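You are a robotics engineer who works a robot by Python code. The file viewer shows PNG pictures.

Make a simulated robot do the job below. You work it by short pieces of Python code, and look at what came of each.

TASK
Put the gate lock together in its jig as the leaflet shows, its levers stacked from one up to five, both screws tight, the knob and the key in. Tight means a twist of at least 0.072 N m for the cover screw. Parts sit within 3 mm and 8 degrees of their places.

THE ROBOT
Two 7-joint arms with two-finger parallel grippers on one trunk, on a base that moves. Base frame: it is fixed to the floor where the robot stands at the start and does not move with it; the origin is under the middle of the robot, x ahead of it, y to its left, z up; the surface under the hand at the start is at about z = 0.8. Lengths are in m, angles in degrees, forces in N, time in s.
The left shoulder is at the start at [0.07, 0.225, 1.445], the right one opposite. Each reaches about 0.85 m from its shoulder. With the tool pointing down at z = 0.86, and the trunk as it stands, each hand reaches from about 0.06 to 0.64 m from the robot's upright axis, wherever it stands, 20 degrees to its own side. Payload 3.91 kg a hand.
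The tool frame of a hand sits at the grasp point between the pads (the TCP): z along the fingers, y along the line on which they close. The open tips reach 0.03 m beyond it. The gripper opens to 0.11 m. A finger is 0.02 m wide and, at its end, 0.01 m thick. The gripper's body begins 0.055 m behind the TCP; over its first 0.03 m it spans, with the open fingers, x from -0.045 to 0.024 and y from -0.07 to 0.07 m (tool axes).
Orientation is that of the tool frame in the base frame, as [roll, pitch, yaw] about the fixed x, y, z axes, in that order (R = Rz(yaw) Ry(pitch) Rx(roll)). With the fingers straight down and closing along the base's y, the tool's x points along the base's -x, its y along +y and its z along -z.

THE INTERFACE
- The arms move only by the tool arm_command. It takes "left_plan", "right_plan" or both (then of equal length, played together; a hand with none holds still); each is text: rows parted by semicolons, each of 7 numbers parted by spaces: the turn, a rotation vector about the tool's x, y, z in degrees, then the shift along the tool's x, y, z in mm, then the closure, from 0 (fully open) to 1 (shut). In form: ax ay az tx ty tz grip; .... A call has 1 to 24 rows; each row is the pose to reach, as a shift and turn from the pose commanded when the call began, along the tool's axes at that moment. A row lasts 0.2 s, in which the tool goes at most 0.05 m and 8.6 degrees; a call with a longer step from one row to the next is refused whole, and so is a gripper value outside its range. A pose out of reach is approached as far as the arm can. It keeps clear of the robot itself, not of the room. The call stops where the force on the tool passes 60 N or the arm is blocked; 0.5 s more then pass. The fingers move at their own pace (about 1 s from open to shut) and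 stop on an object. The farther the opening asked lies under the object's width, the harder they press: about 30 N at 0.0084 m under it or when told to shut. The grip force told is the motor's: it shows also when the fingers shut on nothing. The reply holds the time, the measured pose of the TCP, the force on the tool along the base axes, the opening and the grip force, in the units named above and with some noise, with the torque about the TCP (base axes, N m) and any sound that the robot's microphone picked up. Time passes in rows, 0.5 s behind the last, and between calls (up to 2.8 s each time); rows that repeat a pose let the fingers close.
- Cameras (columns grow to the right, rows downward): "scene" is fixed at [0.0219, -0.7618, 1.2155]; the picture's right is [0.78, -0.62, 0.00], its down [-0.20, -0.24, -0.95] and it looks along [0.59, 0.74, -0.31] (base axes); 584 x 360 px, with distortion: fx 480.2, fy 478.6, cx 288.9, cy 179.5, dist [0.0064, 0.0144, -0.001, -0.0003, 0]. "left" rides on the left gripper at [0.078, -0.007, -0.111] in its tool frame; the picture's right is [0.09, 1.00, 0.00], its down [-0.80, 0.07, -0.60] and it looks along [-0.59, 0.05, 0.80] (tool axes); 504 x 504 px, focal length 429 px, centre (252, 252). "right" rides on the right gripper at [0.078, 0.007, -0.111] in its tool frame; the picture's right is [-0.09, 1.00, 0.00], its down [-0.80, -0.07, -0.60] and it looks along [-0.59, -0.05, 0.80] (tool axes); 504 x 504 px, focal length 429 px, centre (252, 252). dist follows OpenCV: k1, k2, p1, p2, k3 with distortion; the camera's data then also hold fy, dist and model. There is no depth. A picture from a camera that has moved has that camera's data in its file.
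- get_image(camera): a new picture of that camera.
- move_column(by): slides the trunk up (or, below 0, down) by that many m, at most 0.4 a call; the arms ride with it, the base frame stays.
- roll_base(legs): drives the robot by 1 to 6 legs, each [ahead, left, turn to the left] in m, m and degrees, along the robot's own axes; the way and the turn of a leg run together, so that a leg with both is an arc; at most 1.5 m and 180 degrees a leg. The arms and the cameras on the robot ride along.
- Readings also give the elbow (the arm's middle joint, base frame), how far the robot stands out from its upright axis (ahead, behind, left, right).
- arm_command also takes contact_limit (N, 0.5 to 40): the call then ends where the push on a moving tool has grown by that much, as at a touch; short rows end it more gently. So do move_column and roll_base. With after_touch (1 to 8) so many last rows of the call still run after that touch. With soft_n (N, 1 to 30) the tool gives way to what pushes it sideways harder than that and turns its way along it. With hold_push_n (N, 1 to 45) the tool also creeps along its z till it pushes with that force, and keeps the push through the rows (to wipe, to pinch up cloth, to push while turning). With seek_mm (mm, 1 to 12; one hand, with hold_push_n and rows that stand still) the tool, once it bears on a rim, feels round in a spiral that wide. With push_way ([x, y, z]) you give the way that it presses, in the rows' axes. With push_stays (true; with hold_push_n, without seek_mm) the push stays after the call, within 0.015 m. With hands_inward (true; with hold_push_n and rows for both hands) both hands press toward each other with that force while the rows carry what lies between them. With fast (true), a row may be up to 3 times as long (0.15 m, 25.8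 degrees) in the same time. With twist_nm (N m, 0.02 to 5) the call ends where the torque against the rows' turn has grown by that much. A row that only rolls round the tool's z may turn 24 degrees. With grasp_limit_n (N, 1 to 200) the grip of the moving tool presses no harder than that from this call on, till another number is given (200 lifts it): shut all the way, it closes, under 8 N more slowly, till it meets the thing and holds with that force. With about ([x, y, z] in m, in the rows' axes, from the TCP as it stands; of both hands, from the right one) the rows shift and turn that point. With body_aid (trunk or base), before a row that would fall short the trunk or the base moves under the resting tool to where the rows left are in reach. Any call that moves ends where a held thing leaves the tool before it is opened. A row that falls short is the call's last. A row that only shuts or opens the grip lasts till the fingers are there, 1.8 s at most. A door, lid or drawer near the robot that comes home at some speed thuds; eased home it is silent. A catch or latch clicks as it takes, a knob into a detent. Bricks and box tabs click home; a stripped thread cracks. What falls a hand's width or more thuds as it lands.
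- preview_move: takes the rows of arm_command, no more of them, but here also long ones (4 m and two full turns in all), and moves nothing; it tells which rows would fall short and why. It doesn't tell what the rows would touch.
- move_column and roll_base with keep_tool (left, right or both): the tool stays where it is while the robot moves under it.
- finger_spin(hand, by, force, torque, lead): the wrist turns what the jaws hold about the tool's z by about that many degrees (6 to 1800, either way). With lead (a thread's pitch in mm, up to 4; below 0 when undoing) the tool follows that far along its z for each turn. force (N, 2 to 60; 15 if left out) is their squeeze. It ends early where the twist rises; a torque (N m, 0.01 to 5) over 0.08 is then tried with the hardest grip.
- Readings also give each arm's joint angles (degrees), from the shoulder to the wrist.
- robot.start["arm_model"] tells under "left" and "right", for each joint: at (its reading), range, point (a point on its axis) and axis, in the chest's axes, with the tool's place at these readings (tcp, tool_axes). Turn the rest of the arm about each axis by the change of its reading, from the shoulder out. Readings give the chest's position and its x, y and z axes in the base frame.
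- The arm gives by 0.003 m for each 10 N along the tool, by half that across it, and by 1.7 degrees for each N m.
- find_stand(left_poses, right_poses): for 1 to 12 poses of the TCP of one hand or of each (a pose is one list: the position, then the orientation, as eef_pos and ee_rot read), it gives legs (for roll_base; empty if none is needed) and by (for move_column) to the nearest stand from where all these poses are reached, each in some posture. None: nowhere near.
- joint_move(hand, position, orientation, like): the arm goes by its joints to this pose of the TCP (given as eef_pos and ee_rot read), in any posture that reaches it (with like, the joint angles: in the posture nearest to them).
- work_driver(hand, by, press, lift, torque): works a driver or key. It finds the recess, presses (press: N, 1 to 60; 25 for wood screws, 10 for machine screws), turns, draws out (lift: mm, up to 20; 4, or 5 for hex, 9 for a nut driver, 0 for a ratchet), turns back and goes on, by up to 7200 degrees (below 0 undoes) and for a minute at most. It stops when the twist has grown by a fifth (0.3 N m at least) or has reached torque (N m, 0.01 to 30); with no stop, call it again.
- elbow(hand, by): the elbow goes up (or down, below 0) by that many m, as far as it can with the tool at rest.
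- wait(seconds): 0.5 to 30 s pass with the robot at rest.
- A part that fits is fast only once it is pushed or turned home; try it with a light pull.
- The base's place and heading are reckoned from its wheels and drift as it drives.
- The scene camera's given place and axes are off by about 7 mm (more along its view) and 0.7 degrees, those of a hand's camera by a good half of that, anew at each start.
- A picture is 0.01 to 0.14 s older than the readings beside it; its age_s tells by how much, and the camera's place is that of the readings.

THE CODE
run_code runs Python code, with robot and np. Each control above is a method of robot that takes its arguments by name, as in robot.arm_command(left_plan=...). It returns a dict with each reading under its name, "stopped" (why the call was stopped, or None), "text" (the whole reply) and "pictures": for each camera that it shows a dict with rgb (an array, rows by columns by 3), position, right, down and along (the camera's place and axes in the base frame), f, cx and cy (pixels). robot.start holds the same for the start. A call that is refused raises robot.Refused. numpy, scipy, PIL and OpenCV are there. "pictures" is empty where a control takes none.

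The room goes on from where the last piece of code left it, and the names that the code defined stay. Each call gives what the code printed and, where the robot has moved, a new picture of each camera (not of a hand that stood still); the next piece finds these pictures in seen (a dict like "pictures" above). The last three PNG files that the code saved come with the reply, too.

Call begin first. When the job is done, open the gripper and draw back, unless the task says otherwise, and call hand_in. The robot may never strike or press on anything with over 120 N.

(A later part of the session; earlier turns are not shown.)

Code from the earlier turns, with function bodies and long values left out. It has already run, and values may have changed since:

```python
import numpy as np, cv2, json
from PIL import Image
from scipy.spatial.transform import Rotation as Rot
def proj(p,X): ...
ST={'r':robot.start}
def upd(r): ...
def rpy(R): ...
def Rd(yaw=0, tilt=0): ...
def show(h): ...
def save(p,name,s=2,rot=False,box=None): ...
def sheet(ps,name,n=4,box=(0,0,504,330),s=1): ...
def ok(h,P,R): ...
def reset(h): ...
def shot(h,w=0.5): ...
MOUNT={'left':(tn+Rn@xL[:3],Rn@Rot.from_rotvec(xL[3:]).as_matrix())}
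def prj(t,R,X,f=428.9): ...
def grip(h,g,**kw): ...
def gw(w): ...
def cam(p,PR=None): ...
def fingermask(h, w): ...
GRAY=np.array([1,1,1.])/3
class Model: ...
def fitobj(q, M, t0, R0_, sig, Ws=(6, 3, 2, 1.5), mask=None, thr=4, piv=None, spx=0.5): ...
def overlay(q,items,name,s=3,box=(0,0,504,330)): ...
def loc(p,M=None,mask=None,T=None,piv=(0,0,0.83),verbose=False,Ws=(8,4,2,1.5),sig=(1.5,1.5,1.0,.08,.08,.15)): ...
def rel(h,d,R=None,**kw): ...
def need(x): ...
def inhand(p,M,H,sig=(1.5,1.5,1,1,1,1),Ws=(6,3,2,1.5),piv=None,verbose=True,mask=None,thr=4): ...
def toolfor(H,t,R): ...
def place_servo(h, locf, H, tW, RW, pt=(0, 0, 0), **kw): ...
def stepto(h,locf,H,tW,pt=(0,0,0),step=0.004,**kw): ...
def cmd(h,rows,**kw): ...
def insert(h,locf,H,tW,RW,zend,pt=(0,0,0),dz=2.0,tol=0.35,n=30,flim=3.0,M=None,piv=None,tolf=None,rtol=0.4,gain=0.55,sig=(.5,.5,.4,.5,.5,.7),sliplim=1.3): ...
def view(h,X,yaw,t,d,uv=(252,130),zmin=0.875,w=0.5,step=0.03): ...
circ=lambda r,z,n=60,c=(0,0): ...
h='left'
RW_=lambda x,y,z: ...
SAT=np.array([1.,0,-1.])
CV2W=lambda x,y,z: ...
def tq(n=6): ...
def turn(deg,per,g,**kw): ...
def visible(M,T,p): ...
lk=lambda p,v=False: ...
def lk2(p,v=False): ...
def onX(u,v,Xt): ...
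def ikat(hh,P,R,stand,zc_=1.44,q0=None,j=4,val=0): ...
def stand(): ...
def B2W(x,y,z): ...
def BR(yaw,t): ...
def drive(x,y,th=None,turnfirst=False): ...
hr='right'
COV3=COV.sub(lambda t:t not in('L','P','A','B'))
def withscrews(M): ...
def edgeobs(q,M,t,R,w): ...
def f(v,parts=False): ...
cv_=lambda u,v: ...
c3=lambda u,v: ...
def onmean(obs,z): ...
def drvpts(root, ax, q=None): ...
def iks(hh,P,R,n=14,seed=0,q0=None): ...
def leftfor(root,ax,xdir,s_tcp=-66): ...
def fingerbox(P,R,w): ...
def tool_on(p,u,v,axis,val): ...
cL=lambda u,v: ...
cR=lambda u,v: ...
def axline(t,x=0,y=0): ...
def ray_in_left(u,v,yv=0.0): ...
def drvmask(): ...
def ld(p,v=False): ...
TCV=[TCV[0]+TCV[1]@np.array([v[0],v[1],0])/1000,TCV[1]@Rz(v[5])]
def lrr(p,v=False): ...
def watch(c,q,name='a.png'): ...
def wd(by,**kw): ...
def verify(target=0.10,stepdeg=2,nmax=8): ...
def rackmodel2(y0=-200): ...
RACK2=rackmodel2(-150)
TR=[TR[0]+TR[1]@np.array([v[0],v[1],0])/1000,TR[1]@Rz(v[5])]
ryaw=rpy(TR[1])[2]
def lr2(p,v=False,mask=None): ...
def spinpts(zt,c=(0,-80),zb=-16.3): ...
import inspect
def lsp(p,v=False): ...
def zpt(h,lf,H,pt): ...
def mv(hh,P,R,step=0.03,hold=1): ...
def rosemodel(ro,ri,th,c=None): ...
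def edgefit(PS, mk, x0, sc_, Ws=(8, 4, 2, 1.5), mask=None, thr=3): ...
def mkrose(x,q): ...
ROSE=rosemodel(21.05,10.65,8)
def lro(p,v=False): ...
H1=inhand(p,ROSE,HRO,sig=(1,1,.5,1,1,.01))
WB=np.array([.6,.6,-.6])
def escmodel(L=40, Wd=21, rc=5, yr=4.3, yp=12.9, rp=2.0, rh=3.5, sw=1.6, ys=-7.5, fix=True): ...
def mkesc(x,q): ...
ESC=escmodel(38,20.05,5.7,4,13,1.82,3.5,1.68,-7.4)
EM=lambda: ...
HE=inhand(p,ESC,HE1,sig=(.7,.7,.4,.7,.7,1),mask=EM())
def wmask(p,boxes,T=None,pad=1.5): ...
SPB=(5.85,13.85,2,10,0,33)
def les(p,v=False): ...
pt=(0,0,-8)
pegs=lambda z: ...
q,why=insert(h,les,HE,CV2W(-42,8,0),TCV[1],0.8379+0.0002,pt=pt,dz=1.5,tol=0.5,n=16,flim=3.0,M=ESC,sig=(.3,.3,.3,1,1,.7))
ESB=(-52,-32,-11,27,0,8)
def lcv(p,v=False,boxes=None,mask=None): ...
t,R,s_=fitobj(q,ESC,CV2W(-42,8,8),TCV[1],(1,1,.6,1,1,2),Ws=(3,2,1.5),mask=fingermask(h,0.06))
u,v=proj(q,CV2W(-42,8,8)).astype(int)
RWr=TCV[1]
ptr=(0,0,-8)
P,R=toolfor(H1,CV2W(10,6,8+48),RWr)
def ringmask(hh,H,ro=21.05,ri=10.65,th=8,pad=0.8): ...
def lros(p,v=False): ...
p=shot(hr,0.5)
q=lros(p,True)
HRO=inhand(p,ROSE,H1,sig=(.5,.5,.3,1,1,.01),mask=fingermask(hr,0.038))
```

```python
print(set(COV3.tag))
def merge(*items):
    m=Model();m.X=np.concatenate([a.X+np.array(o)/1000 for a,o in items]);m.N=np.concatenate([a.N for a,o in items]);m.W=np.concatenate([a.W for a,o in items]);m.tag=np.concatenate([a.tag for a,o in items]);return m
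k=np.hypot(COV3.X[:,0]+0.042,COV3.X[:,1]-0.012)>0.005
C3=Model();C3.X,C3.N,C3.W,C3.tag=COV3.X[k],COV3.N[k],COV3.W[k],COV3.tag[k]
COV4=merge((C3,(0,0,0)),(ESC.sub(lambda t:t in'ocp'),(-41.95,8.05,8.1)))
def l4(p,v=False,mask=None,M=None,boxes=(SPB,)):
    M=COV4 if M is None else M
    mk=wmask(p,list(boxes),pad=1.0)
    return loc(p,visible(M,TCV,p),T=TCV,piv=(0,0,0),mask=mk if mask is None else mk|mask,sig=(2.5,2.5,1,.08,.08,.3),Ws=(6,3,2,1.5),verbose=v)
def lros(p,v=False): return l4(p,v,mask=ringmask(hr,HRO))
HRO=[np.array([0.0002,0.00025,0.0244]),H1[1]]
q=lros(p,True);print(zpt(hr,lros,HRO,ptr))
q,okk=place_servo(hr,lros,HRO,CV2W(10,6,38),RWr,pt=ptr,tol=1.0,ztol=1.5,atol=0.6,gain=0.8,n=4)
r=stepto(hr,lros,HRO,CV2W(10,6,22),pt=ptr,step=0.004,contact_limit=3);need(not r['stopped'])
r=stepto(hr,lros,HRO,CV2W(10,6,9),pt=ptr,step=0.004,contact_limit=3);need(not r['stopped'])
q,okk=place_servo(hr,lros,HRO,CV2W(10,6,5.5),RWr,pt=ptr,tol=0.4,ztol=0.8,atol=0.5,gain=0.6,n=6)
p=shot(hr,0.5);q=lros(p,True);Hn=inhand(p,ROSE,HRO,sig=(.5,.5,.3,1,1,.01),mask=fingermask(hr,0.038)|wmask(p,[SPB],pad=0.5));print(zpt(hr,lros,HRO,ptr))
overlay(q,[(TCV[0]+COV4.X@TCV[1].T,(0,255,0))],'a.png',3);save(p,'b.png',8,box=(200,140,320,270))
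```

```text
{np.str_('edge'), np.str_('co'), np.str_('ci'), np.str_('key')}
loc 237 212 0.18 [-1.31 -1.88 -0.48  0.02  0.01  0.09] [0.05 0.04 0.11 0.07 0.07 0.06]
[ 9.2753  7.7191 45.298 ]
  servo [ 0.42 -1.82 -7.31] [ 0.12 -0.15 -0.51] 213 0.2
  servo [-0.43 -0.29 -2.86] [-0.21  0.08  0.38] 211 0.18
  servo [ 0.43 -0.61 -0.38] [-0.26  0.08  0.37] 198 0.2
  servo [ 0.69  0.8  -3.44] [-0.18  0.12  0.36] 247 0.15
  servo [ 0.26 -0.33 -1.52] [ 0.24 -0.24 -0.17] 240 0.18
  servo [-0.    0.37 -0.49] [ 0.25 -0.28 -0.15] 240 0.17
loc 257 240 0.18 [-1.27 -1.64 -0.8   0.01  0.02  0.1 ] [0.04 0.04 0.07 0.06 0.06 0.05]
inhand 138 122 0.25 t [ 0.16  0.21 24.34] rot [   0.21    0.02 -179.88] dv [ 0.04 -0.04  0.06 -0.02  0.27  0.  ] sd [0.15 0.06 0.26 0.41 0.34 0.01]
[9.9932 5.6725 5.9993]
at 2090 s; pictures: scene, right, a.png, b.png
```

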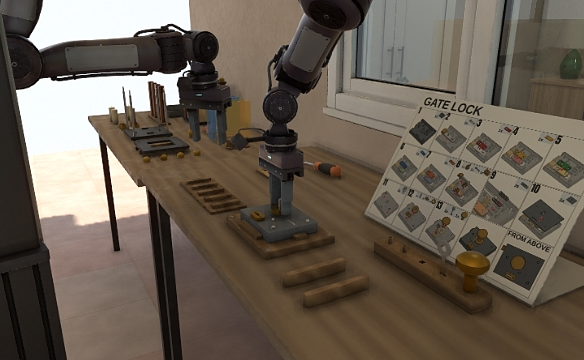

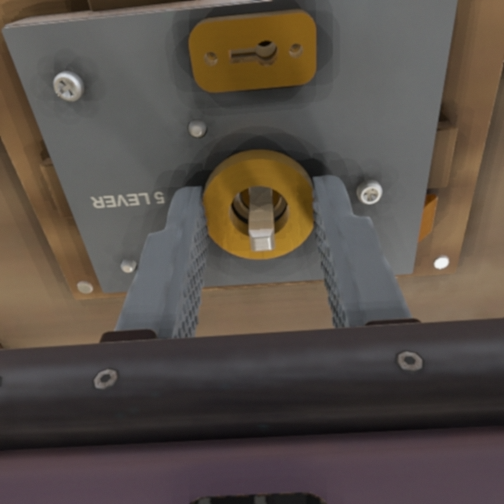

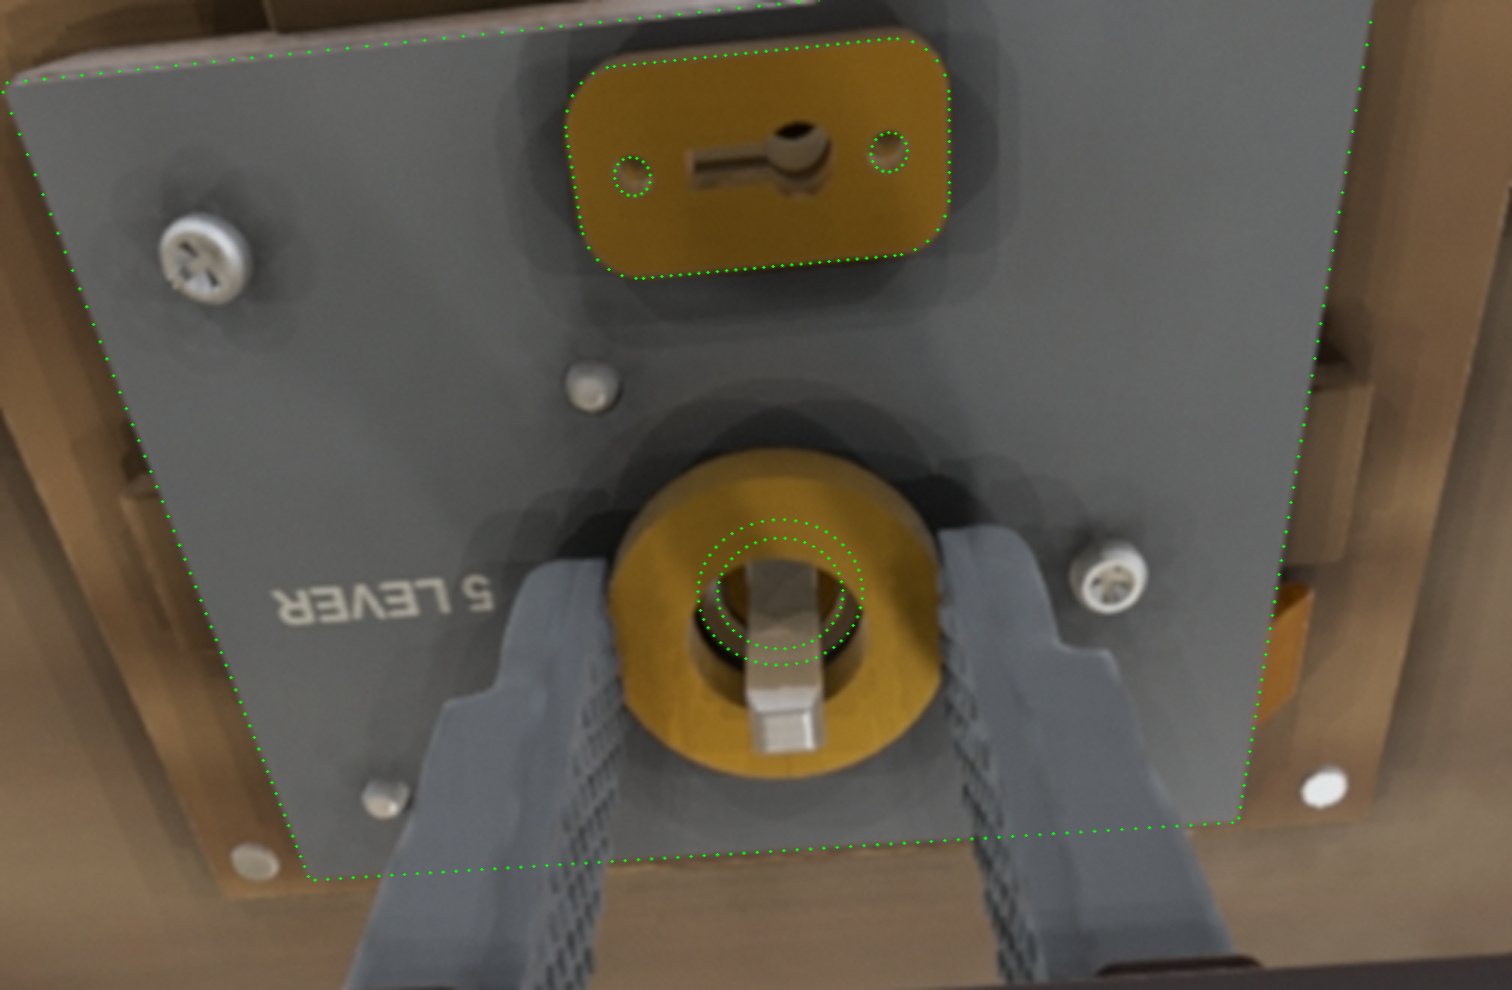

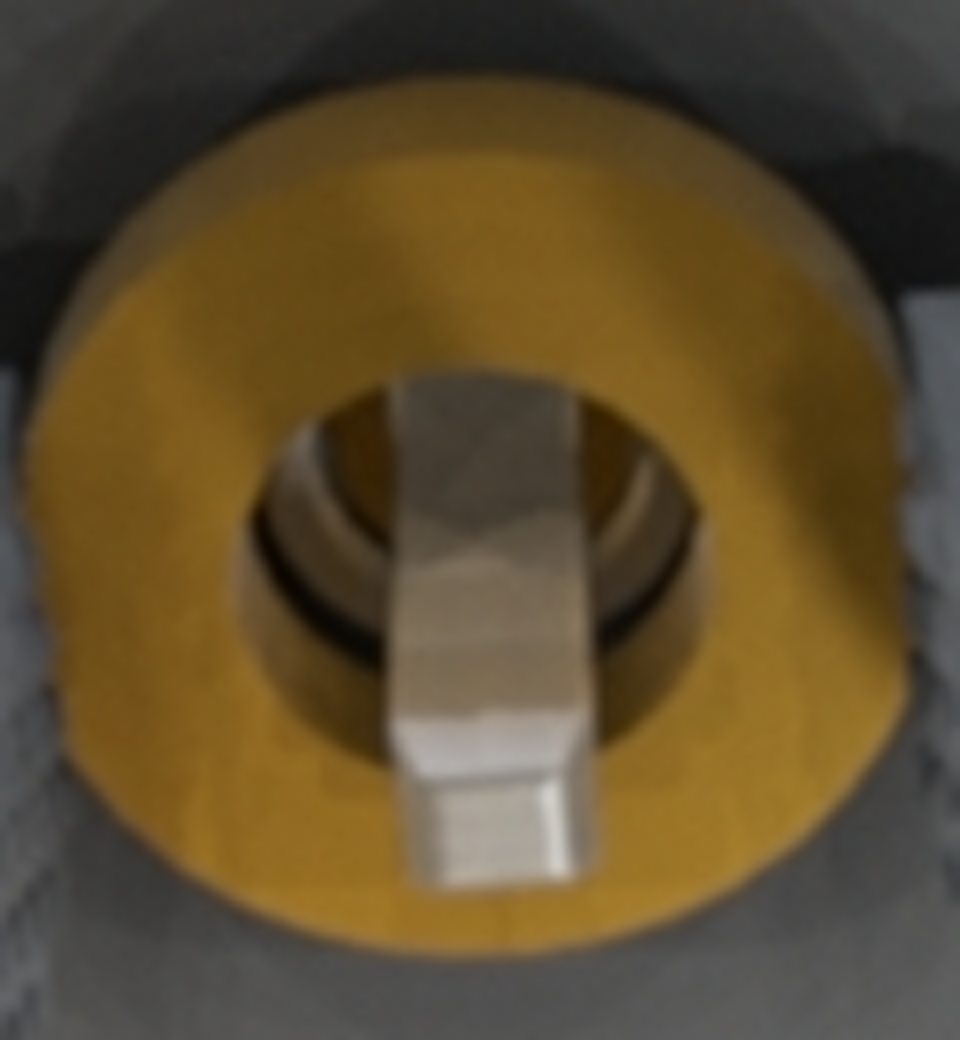

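```python
def ringins(n=14,zend=0.3,push=2.0):
    for i in range(n):
        p=shot(hr,0);q=lros(p);need(q['st']['inl']>100)
        Hn=inhand(p,ROSE,HRO,sig=(.4,.4,.3,3,3,.01),mask=fingermask(hr,0.038)|wmask(p,[SPB],pad=0.5),Ws=(3,2,1.5),verbose=False)
        tl=Rot.from_matrix(HRO[1].T@Hn[1]).as_rotvec(degrees=True)
        X=(TCV[1].T@(q['P']+q['R']@(HRO[0]+HRO[1]@np.array(ptr)/1000)-TCV[0]))*1000;e=np.array([10,6])-X[:2]
        F_=np.array(ST['all'].get(hr+'_mean force',ST['all'][hr+'_wrist_force']))
        print(np.round(X,2),'F',np.round(F_,1),'tilt',np.round(tl[:2],1),'slip',np.round((Hn[0]-HRO[0])*1000,1))
        if np.abs(tl).max()>4: return 'tilt'
        if X[2]<zend: return 'end'
        if X[2]<1.6 and F_[2]>1.2: return 'seated?'
        d=np.r_[e*0.55,0]
        if np.hypot(*e)<0.12: d*=0
        if F_[2]<push*0.4 and (np.hypot(*e)<0.35 or X[2]<2.2): d[2]=-1.0
        elif F_[2]>push*1.8: d[2]=0.5
        r=rel(hr,TCV[1]@d,hold=3,step=0.001,contact_limit=4)
        if r['stopped']: upd(robot.wait(seconds=0.5))
    return 'n'
print(ringins(18));show(hr);save(shot(hr,0),'b.png',8,box=(200,140,320,270))
```

```text
[9.99 5.68 6.  ] F [ 0.1 -0.1 -0.6] tilt [-0.1  0.3] slip [-0.  -0.  -0.1]
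[10.32  5.76  4.63] F [-0.   0.2 -0.8] tilt [-0.   0.3] slip [-0.  -0.  -0.1]
[9.91 5.74 5.62] F [ 0.3  0.2 -0.8] tilt [-0.1  0.3] slip [-0.  -0.  -0.1]
[9.28 5.7  4.45] F [-0.   0.1 -0.4] tilt [0.  0.2] slip [-0. -0. -0.]
[9.58 5.92 3.22] F [ 0.   0.  -0.4] tilt [0.  0.2] slip [-0.  -0.1 -0. ]
[9.69 5.87 3.24] F [-0.4  0.3 -0.4] tilt [-0.   0.3] slip [-0.  -0.1 -0. ]
[10.07  5.32  3.13] F [-0.5  0.2 -0.7] tilt [0.1 0.2] slip [-0.  -0.1 -0.1]
  >> stopped in row 2 (right hand): the force on the tool changed by as much as was asked; the commanded pose now lies on the row's line, as far along as the tool got
[9.69 5.48 2.85] F [ 0.2  0.6 -0.9] tilt [0.1 0.2] slip [-0.  -0.1 -0. ]
[10.99  5.92  3.59] F [ 0.   0.1 -0.8] tilt [0.1 0.3] slip [-0.  -0.1 -0.1]
[10.92  5.86  3.49] F [ 0.2 -0.2 -0.5] tilt [0.  0.3] slip [-0.  -0.  -0.1]
[10.07  4.63  3.3 ] F [-0.   0.3 -0.6] tilt [-0.1  0.2] slip [-0.  -0.1 -0. ]
[9.94 5.48 3.16] F [-0.4 -0.1 -0.8] tilt [0.1 0.2] slip [-0.  -0.1 -0.1]
[8.57 6.31 3.07] F [ 0.1 -0.1 -0.5] tilt [-0.   0.2] slip [-0.  -0.1 -0. ]
[9.29 5.83 3.05] F [-0.9  0.7  2.3] tilt [-0.   0.2] slip [-0.  -0.1 -0. ]
[10.29  6.08  2.9 ] F [-0.   0.  -0.8] tilt [-0.   0.3] slip [-0.  -0.  -0.1]
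[10.06  6.5   1.4 ] F [ 0.2 -0.2 -0.8] tilt [0.1 0.2] slip [-0. -0. -0.]
[9.44 5.79 1.43] F [ 0.5  0.2 -0.4] tilt [0.1 0.2] slip [-0.  -0.1 -0. ]
  >> heard: snap
  >> stopped in row 3 (right hand): the force on the tool changed by as much as was asked; the commanded pose now lies on the row's line, as far along as the tool got
[9.93 6.03 0.06] F [-0.1  1.7 -0.8] tilt [0.1 0. ] slip [ 0.  -0.  -0.1]
end
right pos [0.5846, -0.0202, 0.8701] rot [-179.6, -0.5, 169.8] F [0.4, 1.7, -0.8] T [0.05, 0.0, 0.01] w 0.0384 gf 18.1 t 2109.2
at 2109 s; pictures: scene, right, b.png
```

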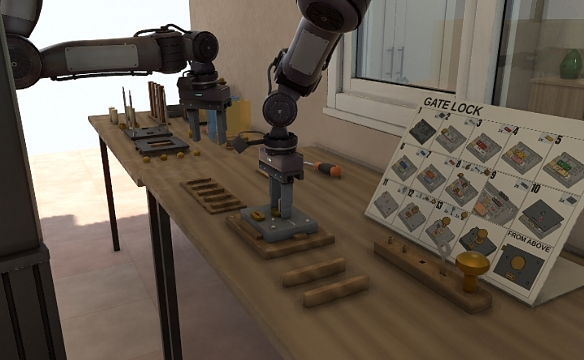

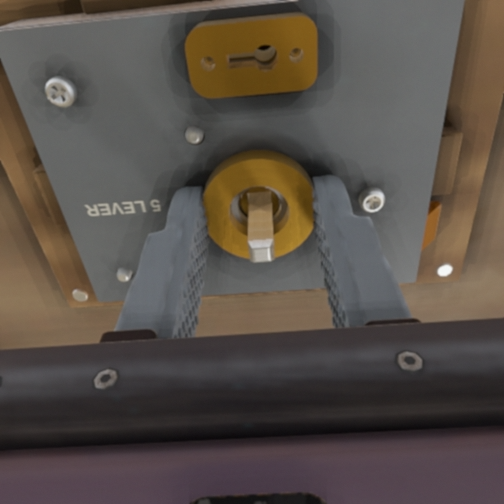

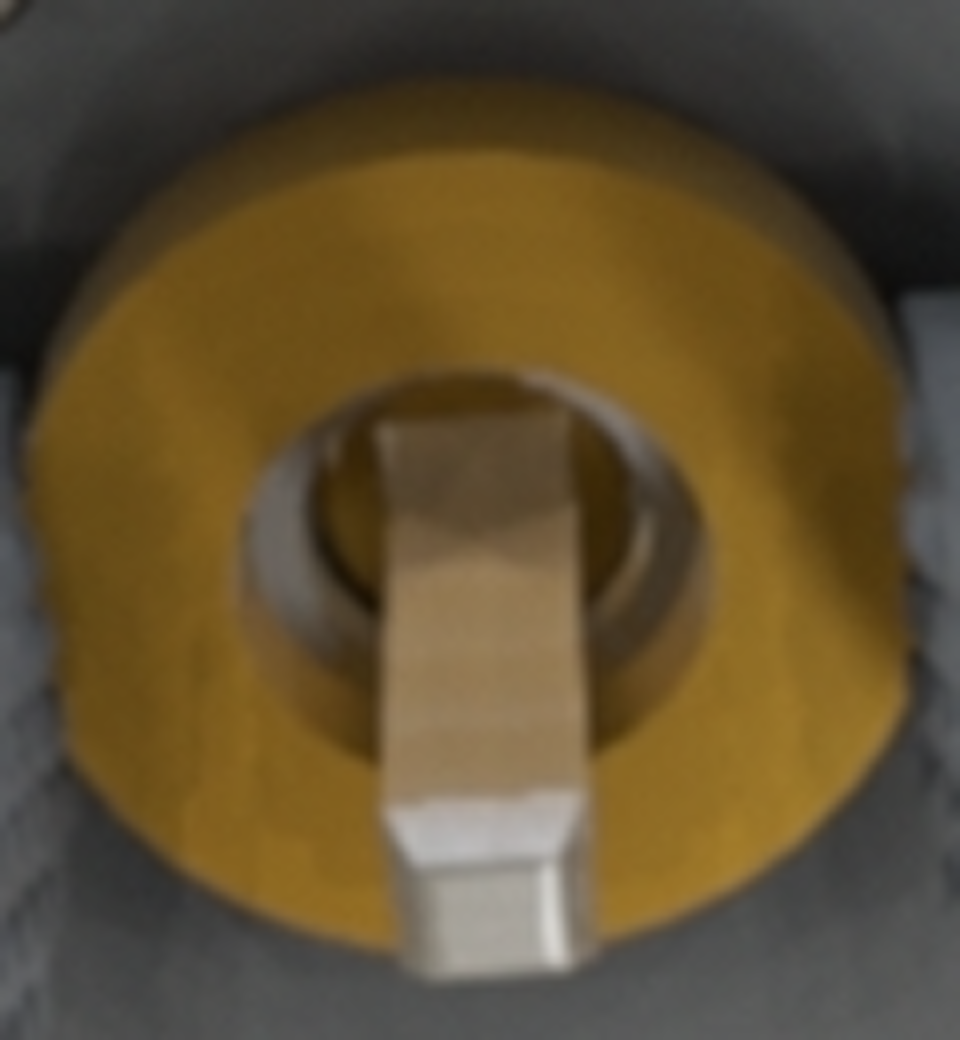

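```python
r=cmd(hr,[[0,0,0,0,0,0,1.0]]*5,hold_push_n=5);show(hr);print(zpt(hr,lros,HRO,ptr))
rel(hr,(0,0,0.5),hold=1);grip(hr,gw(0.047),grasp_limit_n=200);upd(robot.wait(seconds=0.5));reset(hr);show(hr)
r=rel(hr,(0,0,58),step=0.01,hold=1);grip(hr,gw(0.07))
p=shot(hr,0.5);ROB=(-11,31,-15,27,0,8)
q=l4(p,True,boxes=(SPB,ROB))
t,R,s_=fitobj(q,ROSE,CV2W(10,6,8),TCV[1],(1,1,.6,1,1,.01),Ws=(3,2,1.5),mask=fingermask(hr,0.07)|wmask(p,[SPB],pad=0.5));print(s_['n'],s_['inl'],s_['rms'],np.round(s_['v'],2),np.round(s_['sd'],2))
COV5=merge((COV4.sub(lambda t:t not in('co','ci')),(0,0,0)),(ROSE.sub(lambda t:t=='o'),(10,6,8.05)))
overlay(q,[(TCV[0]+COV5.X@TCV[1].T,(0,255,0))],'a.png',3);
```

```text
right pos [0.5846, -0.0202, 0.8701] rot [-179.6, -0.5, 169.8] F [-0.9, 1.1, 3.0] T [0.06, -0.01, -0.01] w 0.0384 gf 18.0 t 2110.3
[9.9191 6.0379 0.0684]
right pos [0.5848, -0.0202, 0.8695] rot [-179.6, -0.5, 169.8] F [0.7, 0.1, -0.5] T [-0.04, -0.01, 0.01] w 0.0476 gf 0.0 t 2112.2
loc 227 213 0.15 [-1.12 -1.62 -0.84 -0.    0.03  0.09] [0.06 0.05 0.12 0.07 0.07 0.08]
231 208 0.14 [-0.09  0.01 -0.02  0.08  0.13  0.  ] [0.14 0.05 0.36 0.51 0.46 0.01]
at 2115 s; pictures: scene, right, a.png
```

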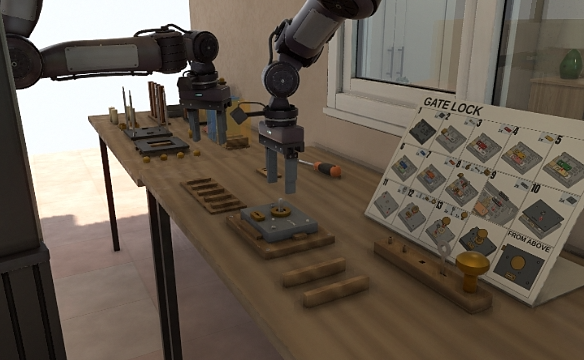

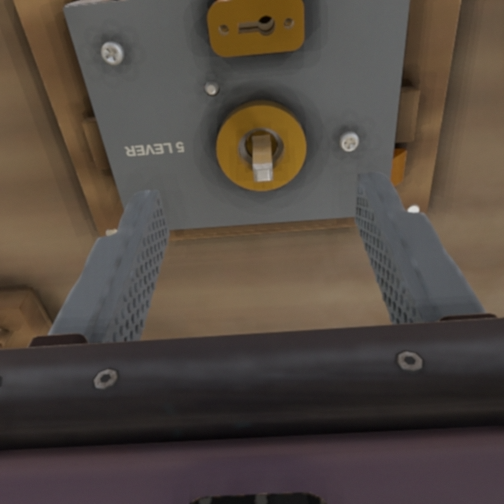

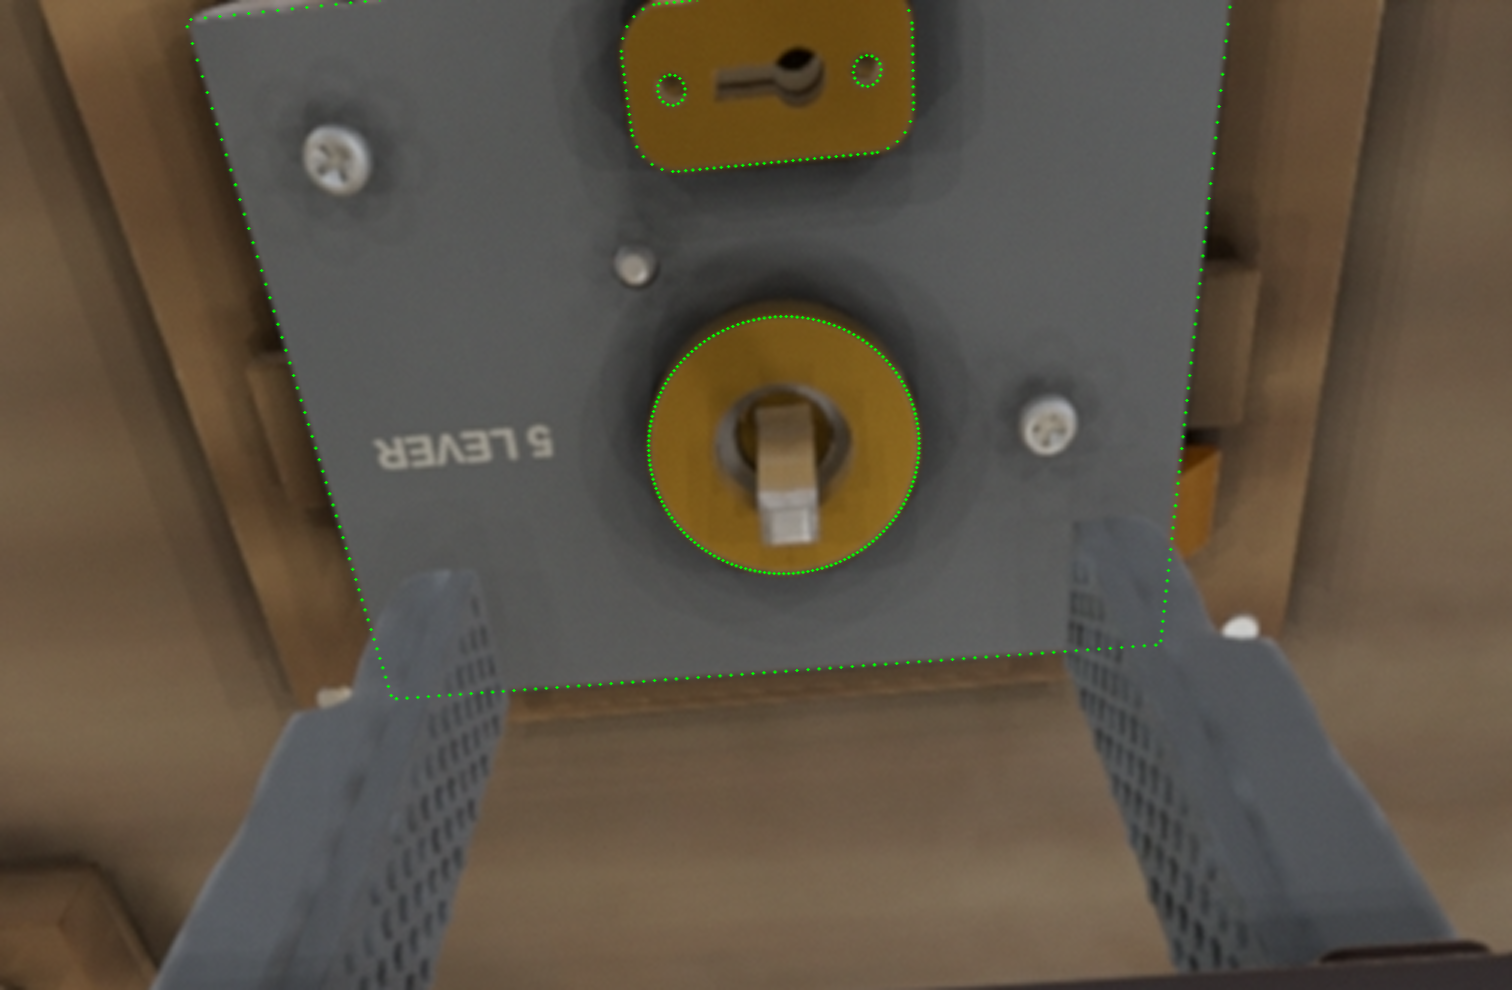

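```python
rel(hr,(0,0,25),step=0.02,hold=0);grip(hr,0.0)
mv(hr,np.array([0.60,-0.25,0.97]),Rd(0,0),step=0.03)
PK=[]
for X,yaw,t,d in ((RW_(0,-100,10),ryaw,0,0.27),(RW_(0,-150,15),ryaw,25,0.25),(RW_(0,-150,15),ryaw+45,12,0.26),(RW_(0,-140,15),ryaw+90,0,0.26)):
    p=view(hr,X,yaw,t,d,uv=(252,150),zmin=0.90);print(ST['all']['right_eef_pos'],ST['all']['right_joint angles'])
    if p is not None:PK.append(p)
sheet(PK,'a.png',n=2,box=(0,0,504,340),s=1.9)
```

```text
right [0.6011, -0.2518, 0.9692] [62.3, 53.0, -94.6, 97.4, -64.8, -19.9, 130.6] [-0.8, 0.4, 0.1]
[0.634, -0.3277, 0.9854] [63.7, 58.4, -91.1, 89.7, -66.1, -13.4, 128.2]
[0.5857, -0.3707, 0.9516] [48.5, 77.8, -98.6, 107.8, -18.2, -32.2, 109.5]
[0.6106, -0.4114, 0.9709] [61.6, 75.5, -97.9, 92.8, -43.4, -4.0, 68.5]
[0.6493, -0.3966, 0.9811] [71.6, 60.7, -102.7, 81.1, -60.2, -4.6, 29.9]
at 2127 s; pictures: scene, right, a.png
```

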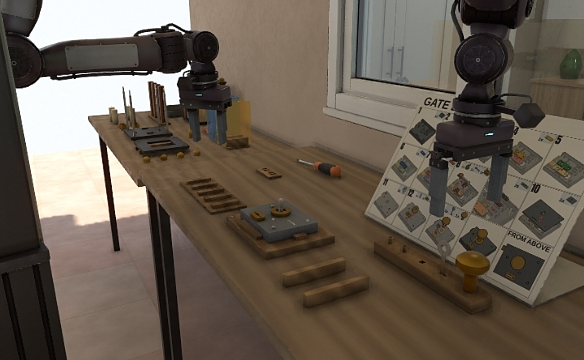

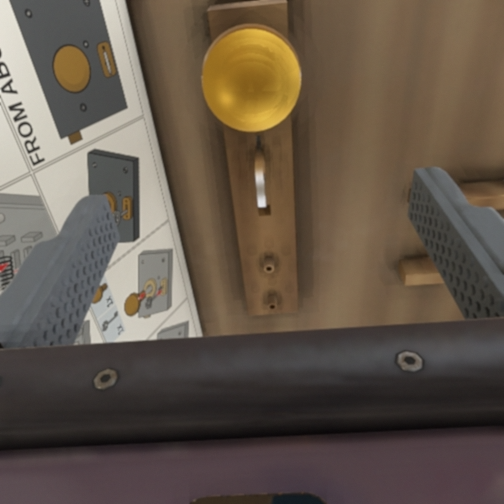

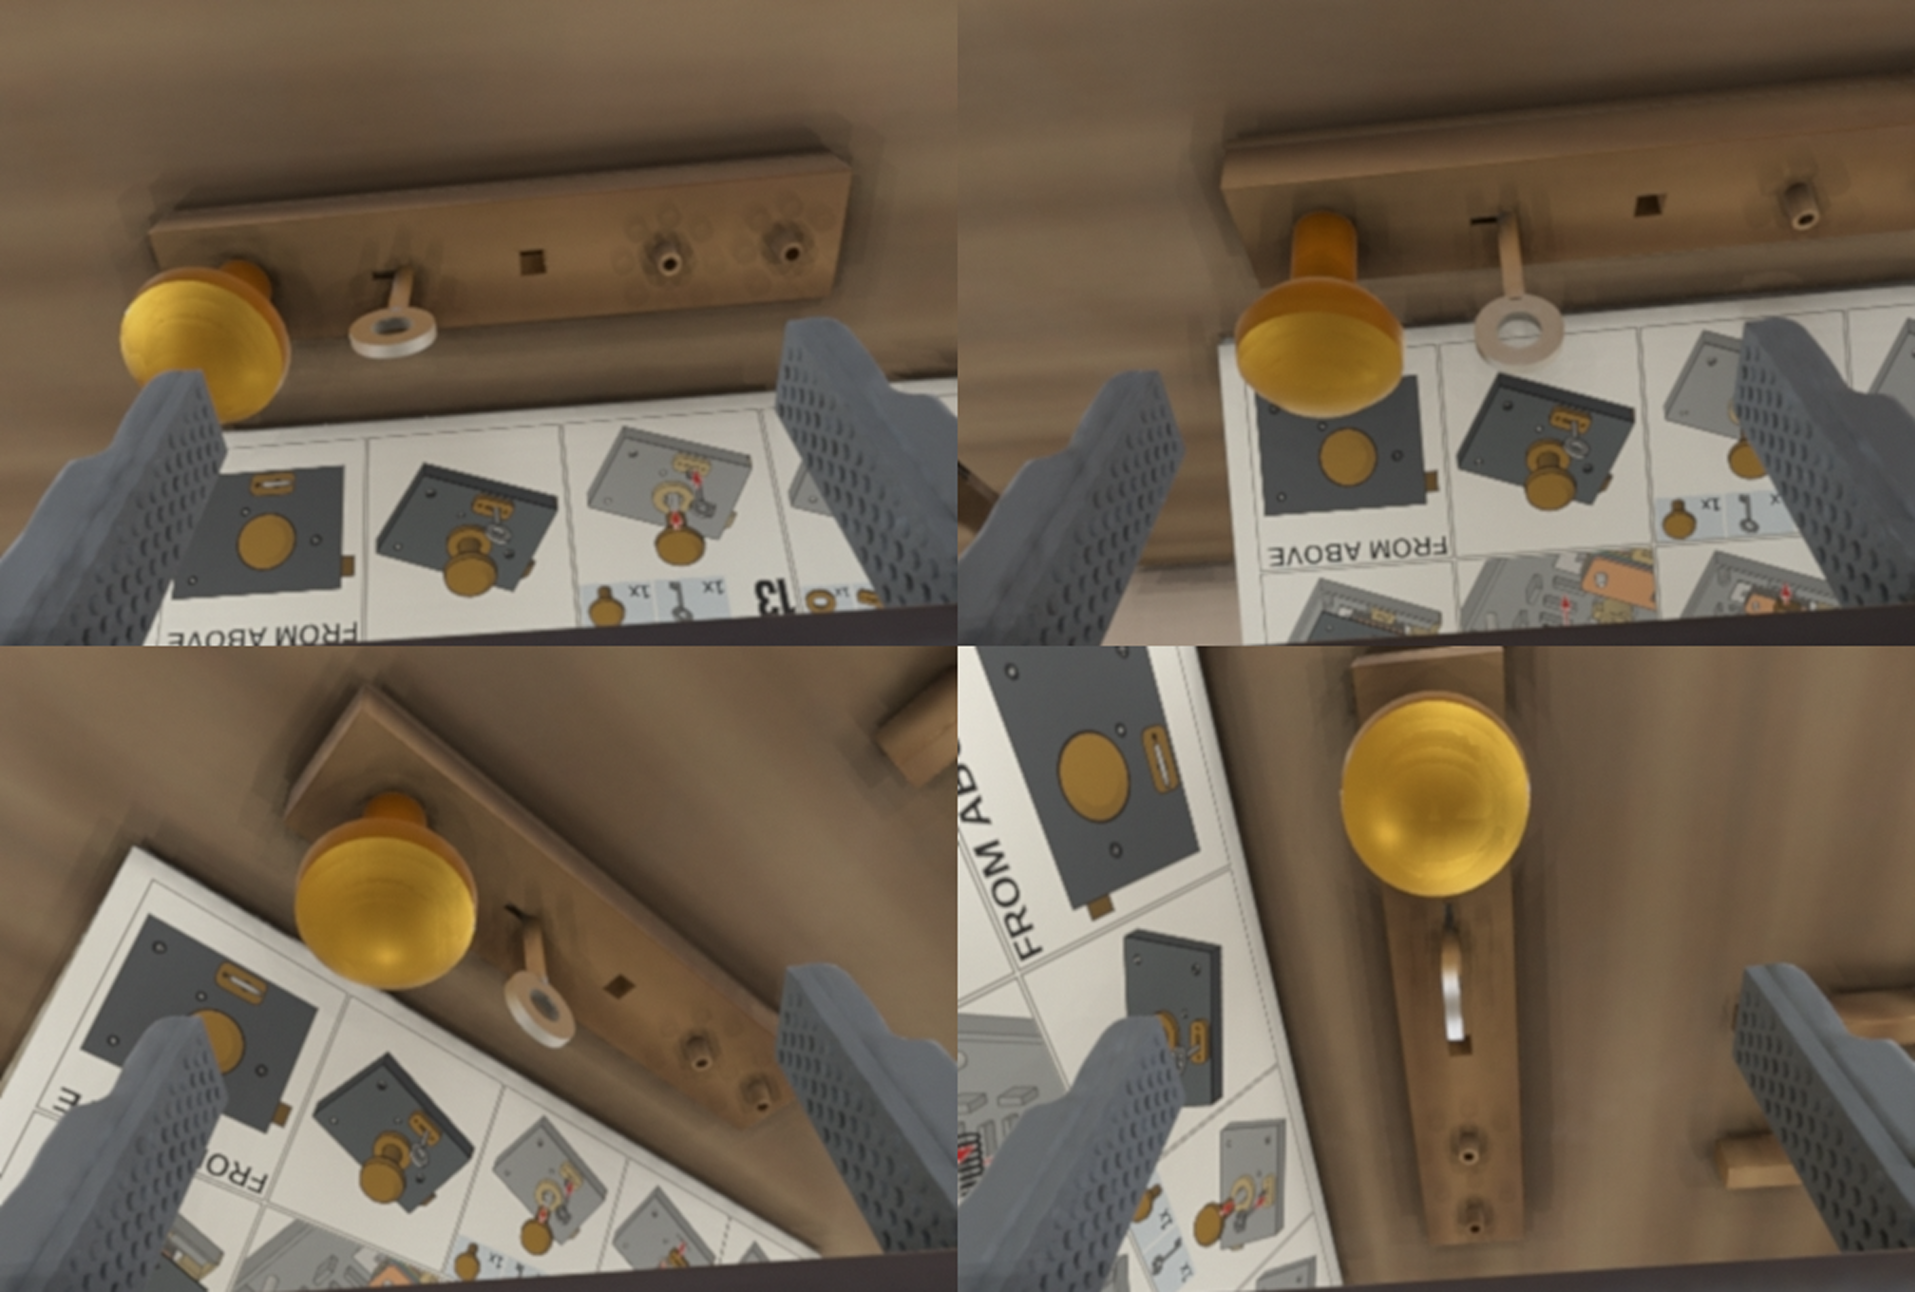

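```python
print(set(RACK2.tag),RACK2.W[0],[ (t,RACK2.W[RACK2.tag==t][0]) for t in set(RACK2.tag)])
q=cam(PK[0]);t,R,s_=fitobj(q,RACK2,*TR,(4,4,.5,.05,.05,.5),Ws=(10,6,3,2,1.5),mask=fingermask(hr,0.11),thr=3);print(s_['n'],s_['inl'],s_['rms'],np.round(s_['v'],2))
TR=(t,R);ryaw=np.degrees(np.arctan2(R[1,0],R[0,0]));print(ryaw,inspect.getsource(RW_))
def keypts(y=-130,zc=32,ro=13,ri=6.3,th=4,zb=-16.3):
    o=[]
    for x in(-th/2,th/2):
        for r_,n in((ro,50),(ri,24)): o+=[[x,y+r_*np.cos(a),zc+r_*np.sin(a)] for a in np.linspace(0,2*np.pi,n,endpoint=False)]
    return np.concatenate([np.array(o)/1000,circ(3,zb,20,(0,y))])
def knobpts(y=-185,prof=((10,-16.3),(10,10),(23,30))): return np.concatenate([circ(r_,z,50,(0,y)) for r_,z in prof])
ims=[]
for p in PK:
    q=cam(p);u,v=proj(q,RW_(0,-150,10)).astype(int);v=max(v,120)
    ims.append(overlay(q,[(TR[0]+RACK2.X@TR[1].T,(0,255,0)),(TR[0]+keypts()@TR[1].T,(255,0,0)),(TR[0]+knobpts()@TR[1].T,(0,128,255))],None,4,(u-120,v-120,u+120,v+100)))
Image.fromarray(np.vstack([np.hstack(ims[:2]),np.hstack(ims[2:])])).save('a.png')
```

```text
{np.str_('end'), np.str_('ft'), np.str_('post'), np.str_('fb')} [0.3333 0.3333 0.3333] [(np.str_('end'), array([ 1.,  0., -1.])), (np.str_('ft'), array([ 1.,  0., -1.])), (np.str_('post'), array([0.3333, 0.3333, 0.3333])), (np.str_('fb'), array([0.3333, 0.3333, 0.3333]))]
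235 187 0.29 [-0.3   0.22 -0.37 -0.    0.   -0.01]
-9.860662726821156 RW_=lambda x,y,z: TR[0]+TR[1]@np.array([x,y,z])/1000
at 2127 s; pictures: a.png
```

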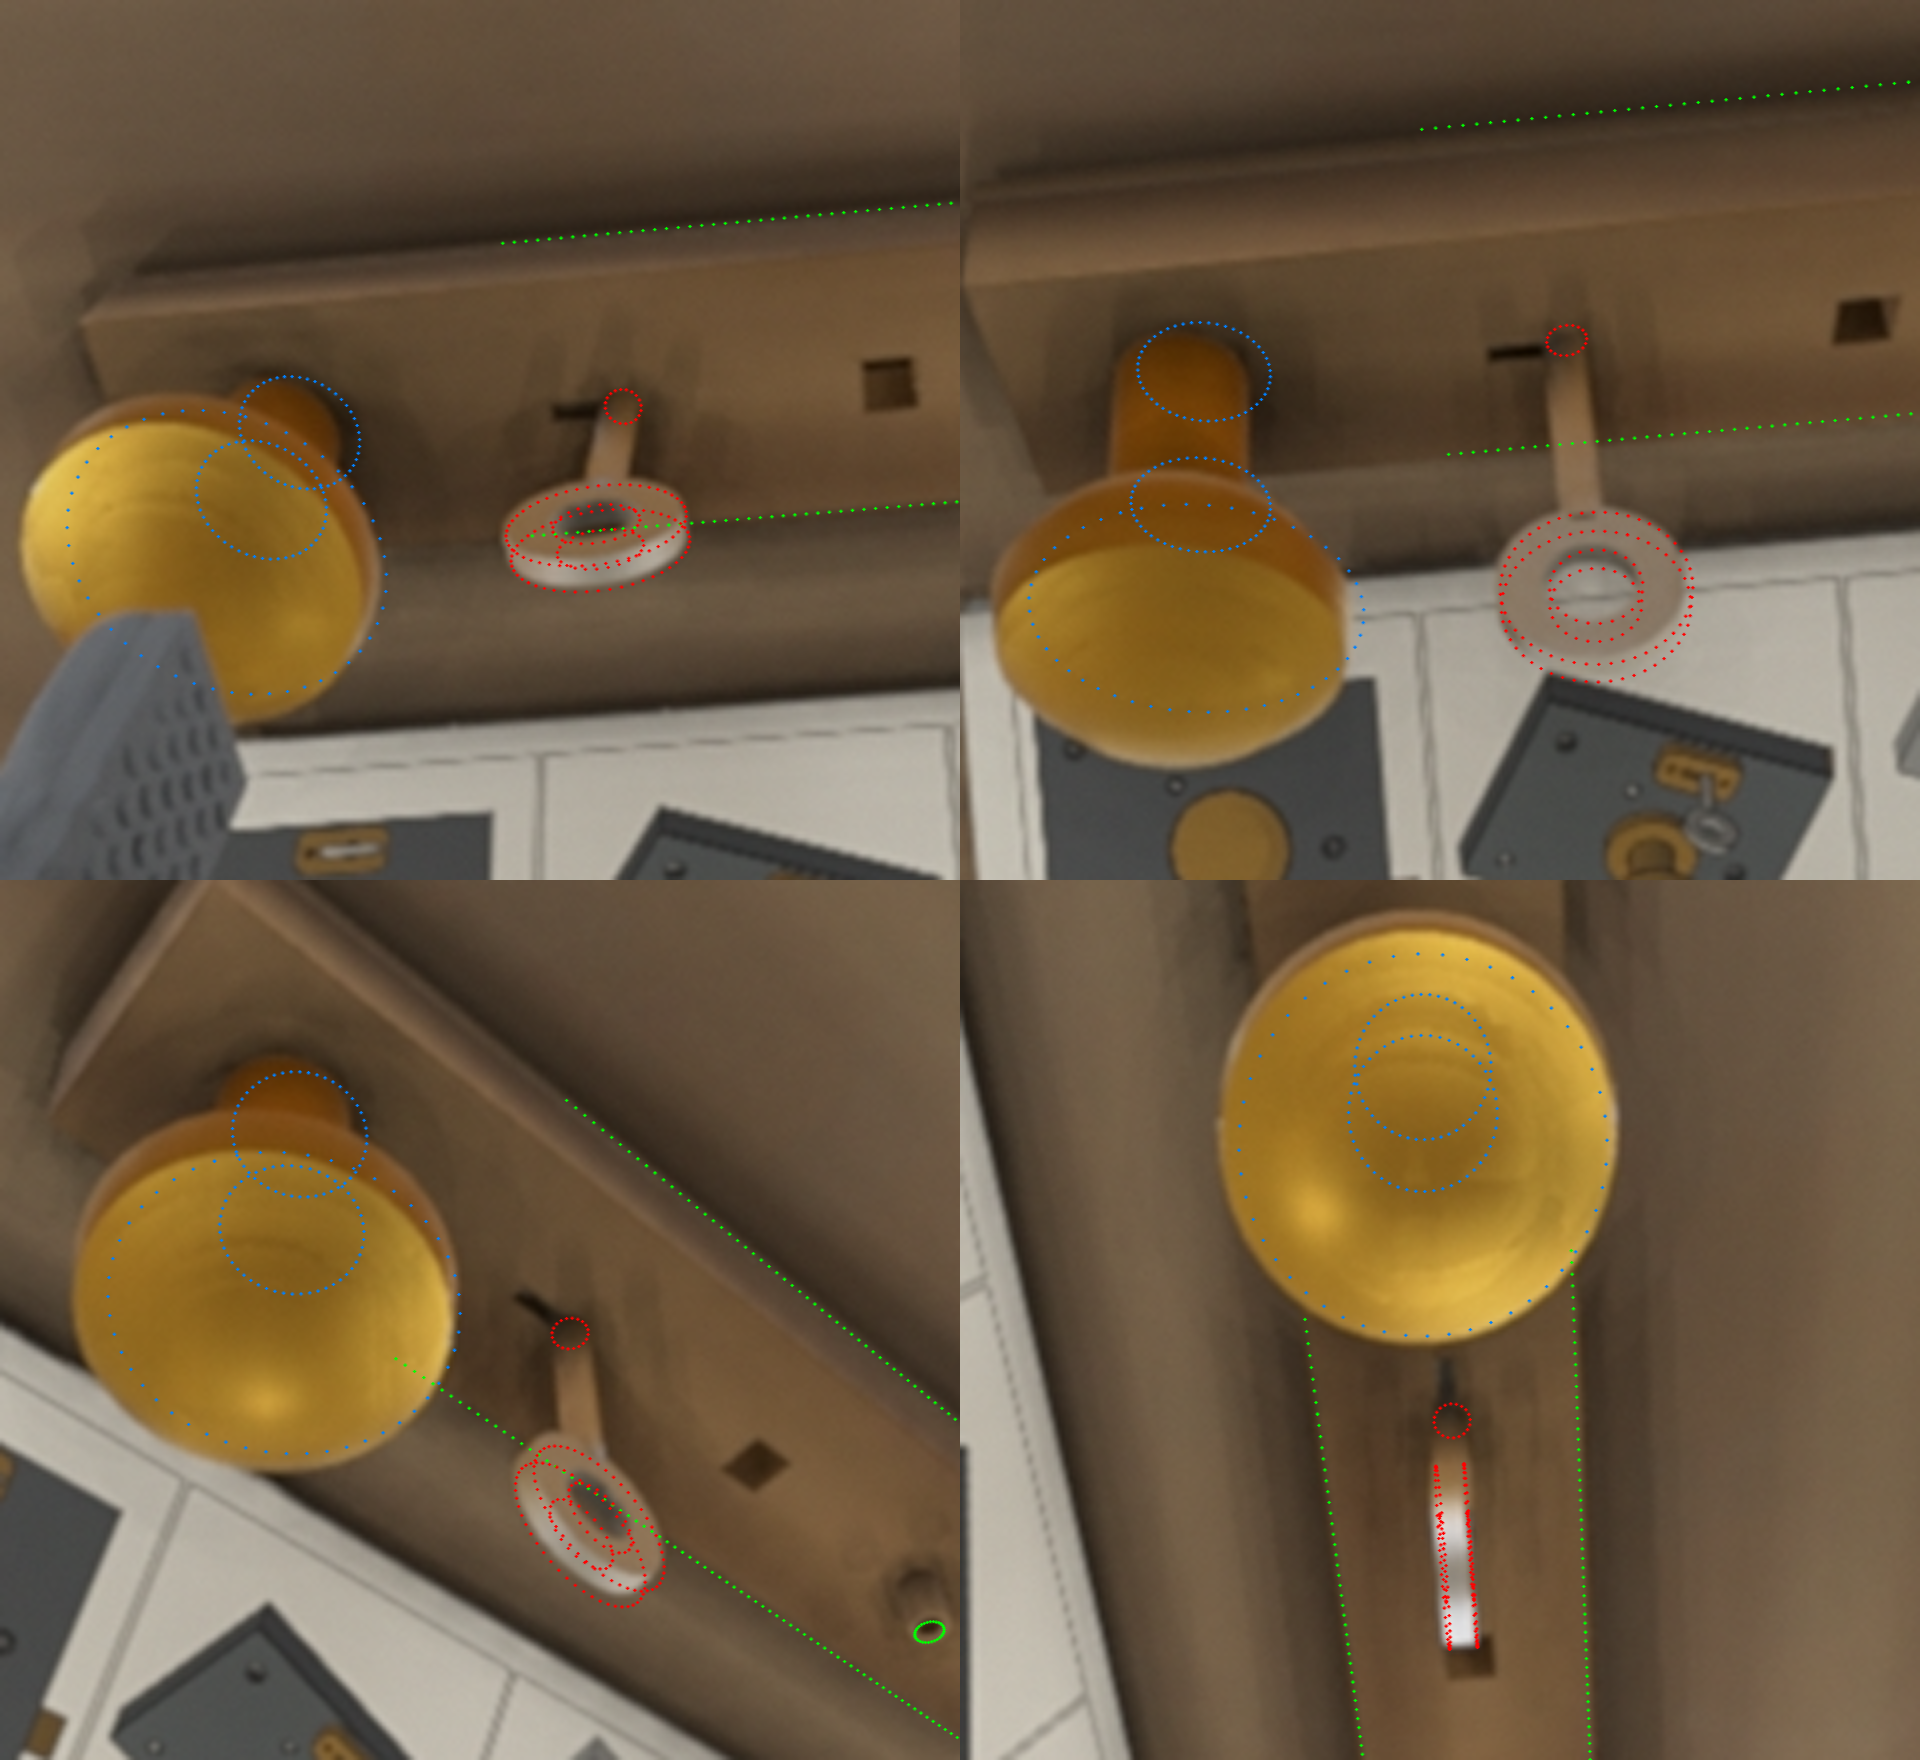

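```python
RK=Model()
for s in(-1,1): RK.seg((22*s,-150,-16.3),(22*s,10,-16.3),(-s,0,0),SAT,'side',step=2)
RK.rect(-4.3,4.3,-89.3,-80.7,-16.3,-1,GRAY,'sq',step=0.7)
RK.circ((0,-188,33),24.3,1,WB,'knob',n=60,a0=10,a1=170)
RK.done();RK=merge((RK,(0,0,0)),(RACK2.sub(lambda t:t=='post'),(0,0,0)))
grip(hr,gw(0.016))
Rg=Rd(ryaw+90,0);Pg=RW_(0,-130.2,22.3+30.3);need(ok(hr,Pg,Rg))
mv(hr,Pg+[0,0,0.045],Rg,step=0.015,hold=2)
p=shot(hr,0.5);q=cam(p)
overlay(q,[(TR[0]+RK.X@TR[1].T,(0,255,0)),(TR[0]+keypts(-130.2,31.3)@TR[1].T,(255,0,0))],'a.png',4,(100,0,420,330));
```

```text
right [0.656, -0.3627, 0.9349] [66.3, 53.2, -102.9, 75.6, -55.6, -6.2, 31.9] [0.1, -0.1, 0.4]
at 2130 s; pictures: scene, right, a.png
```

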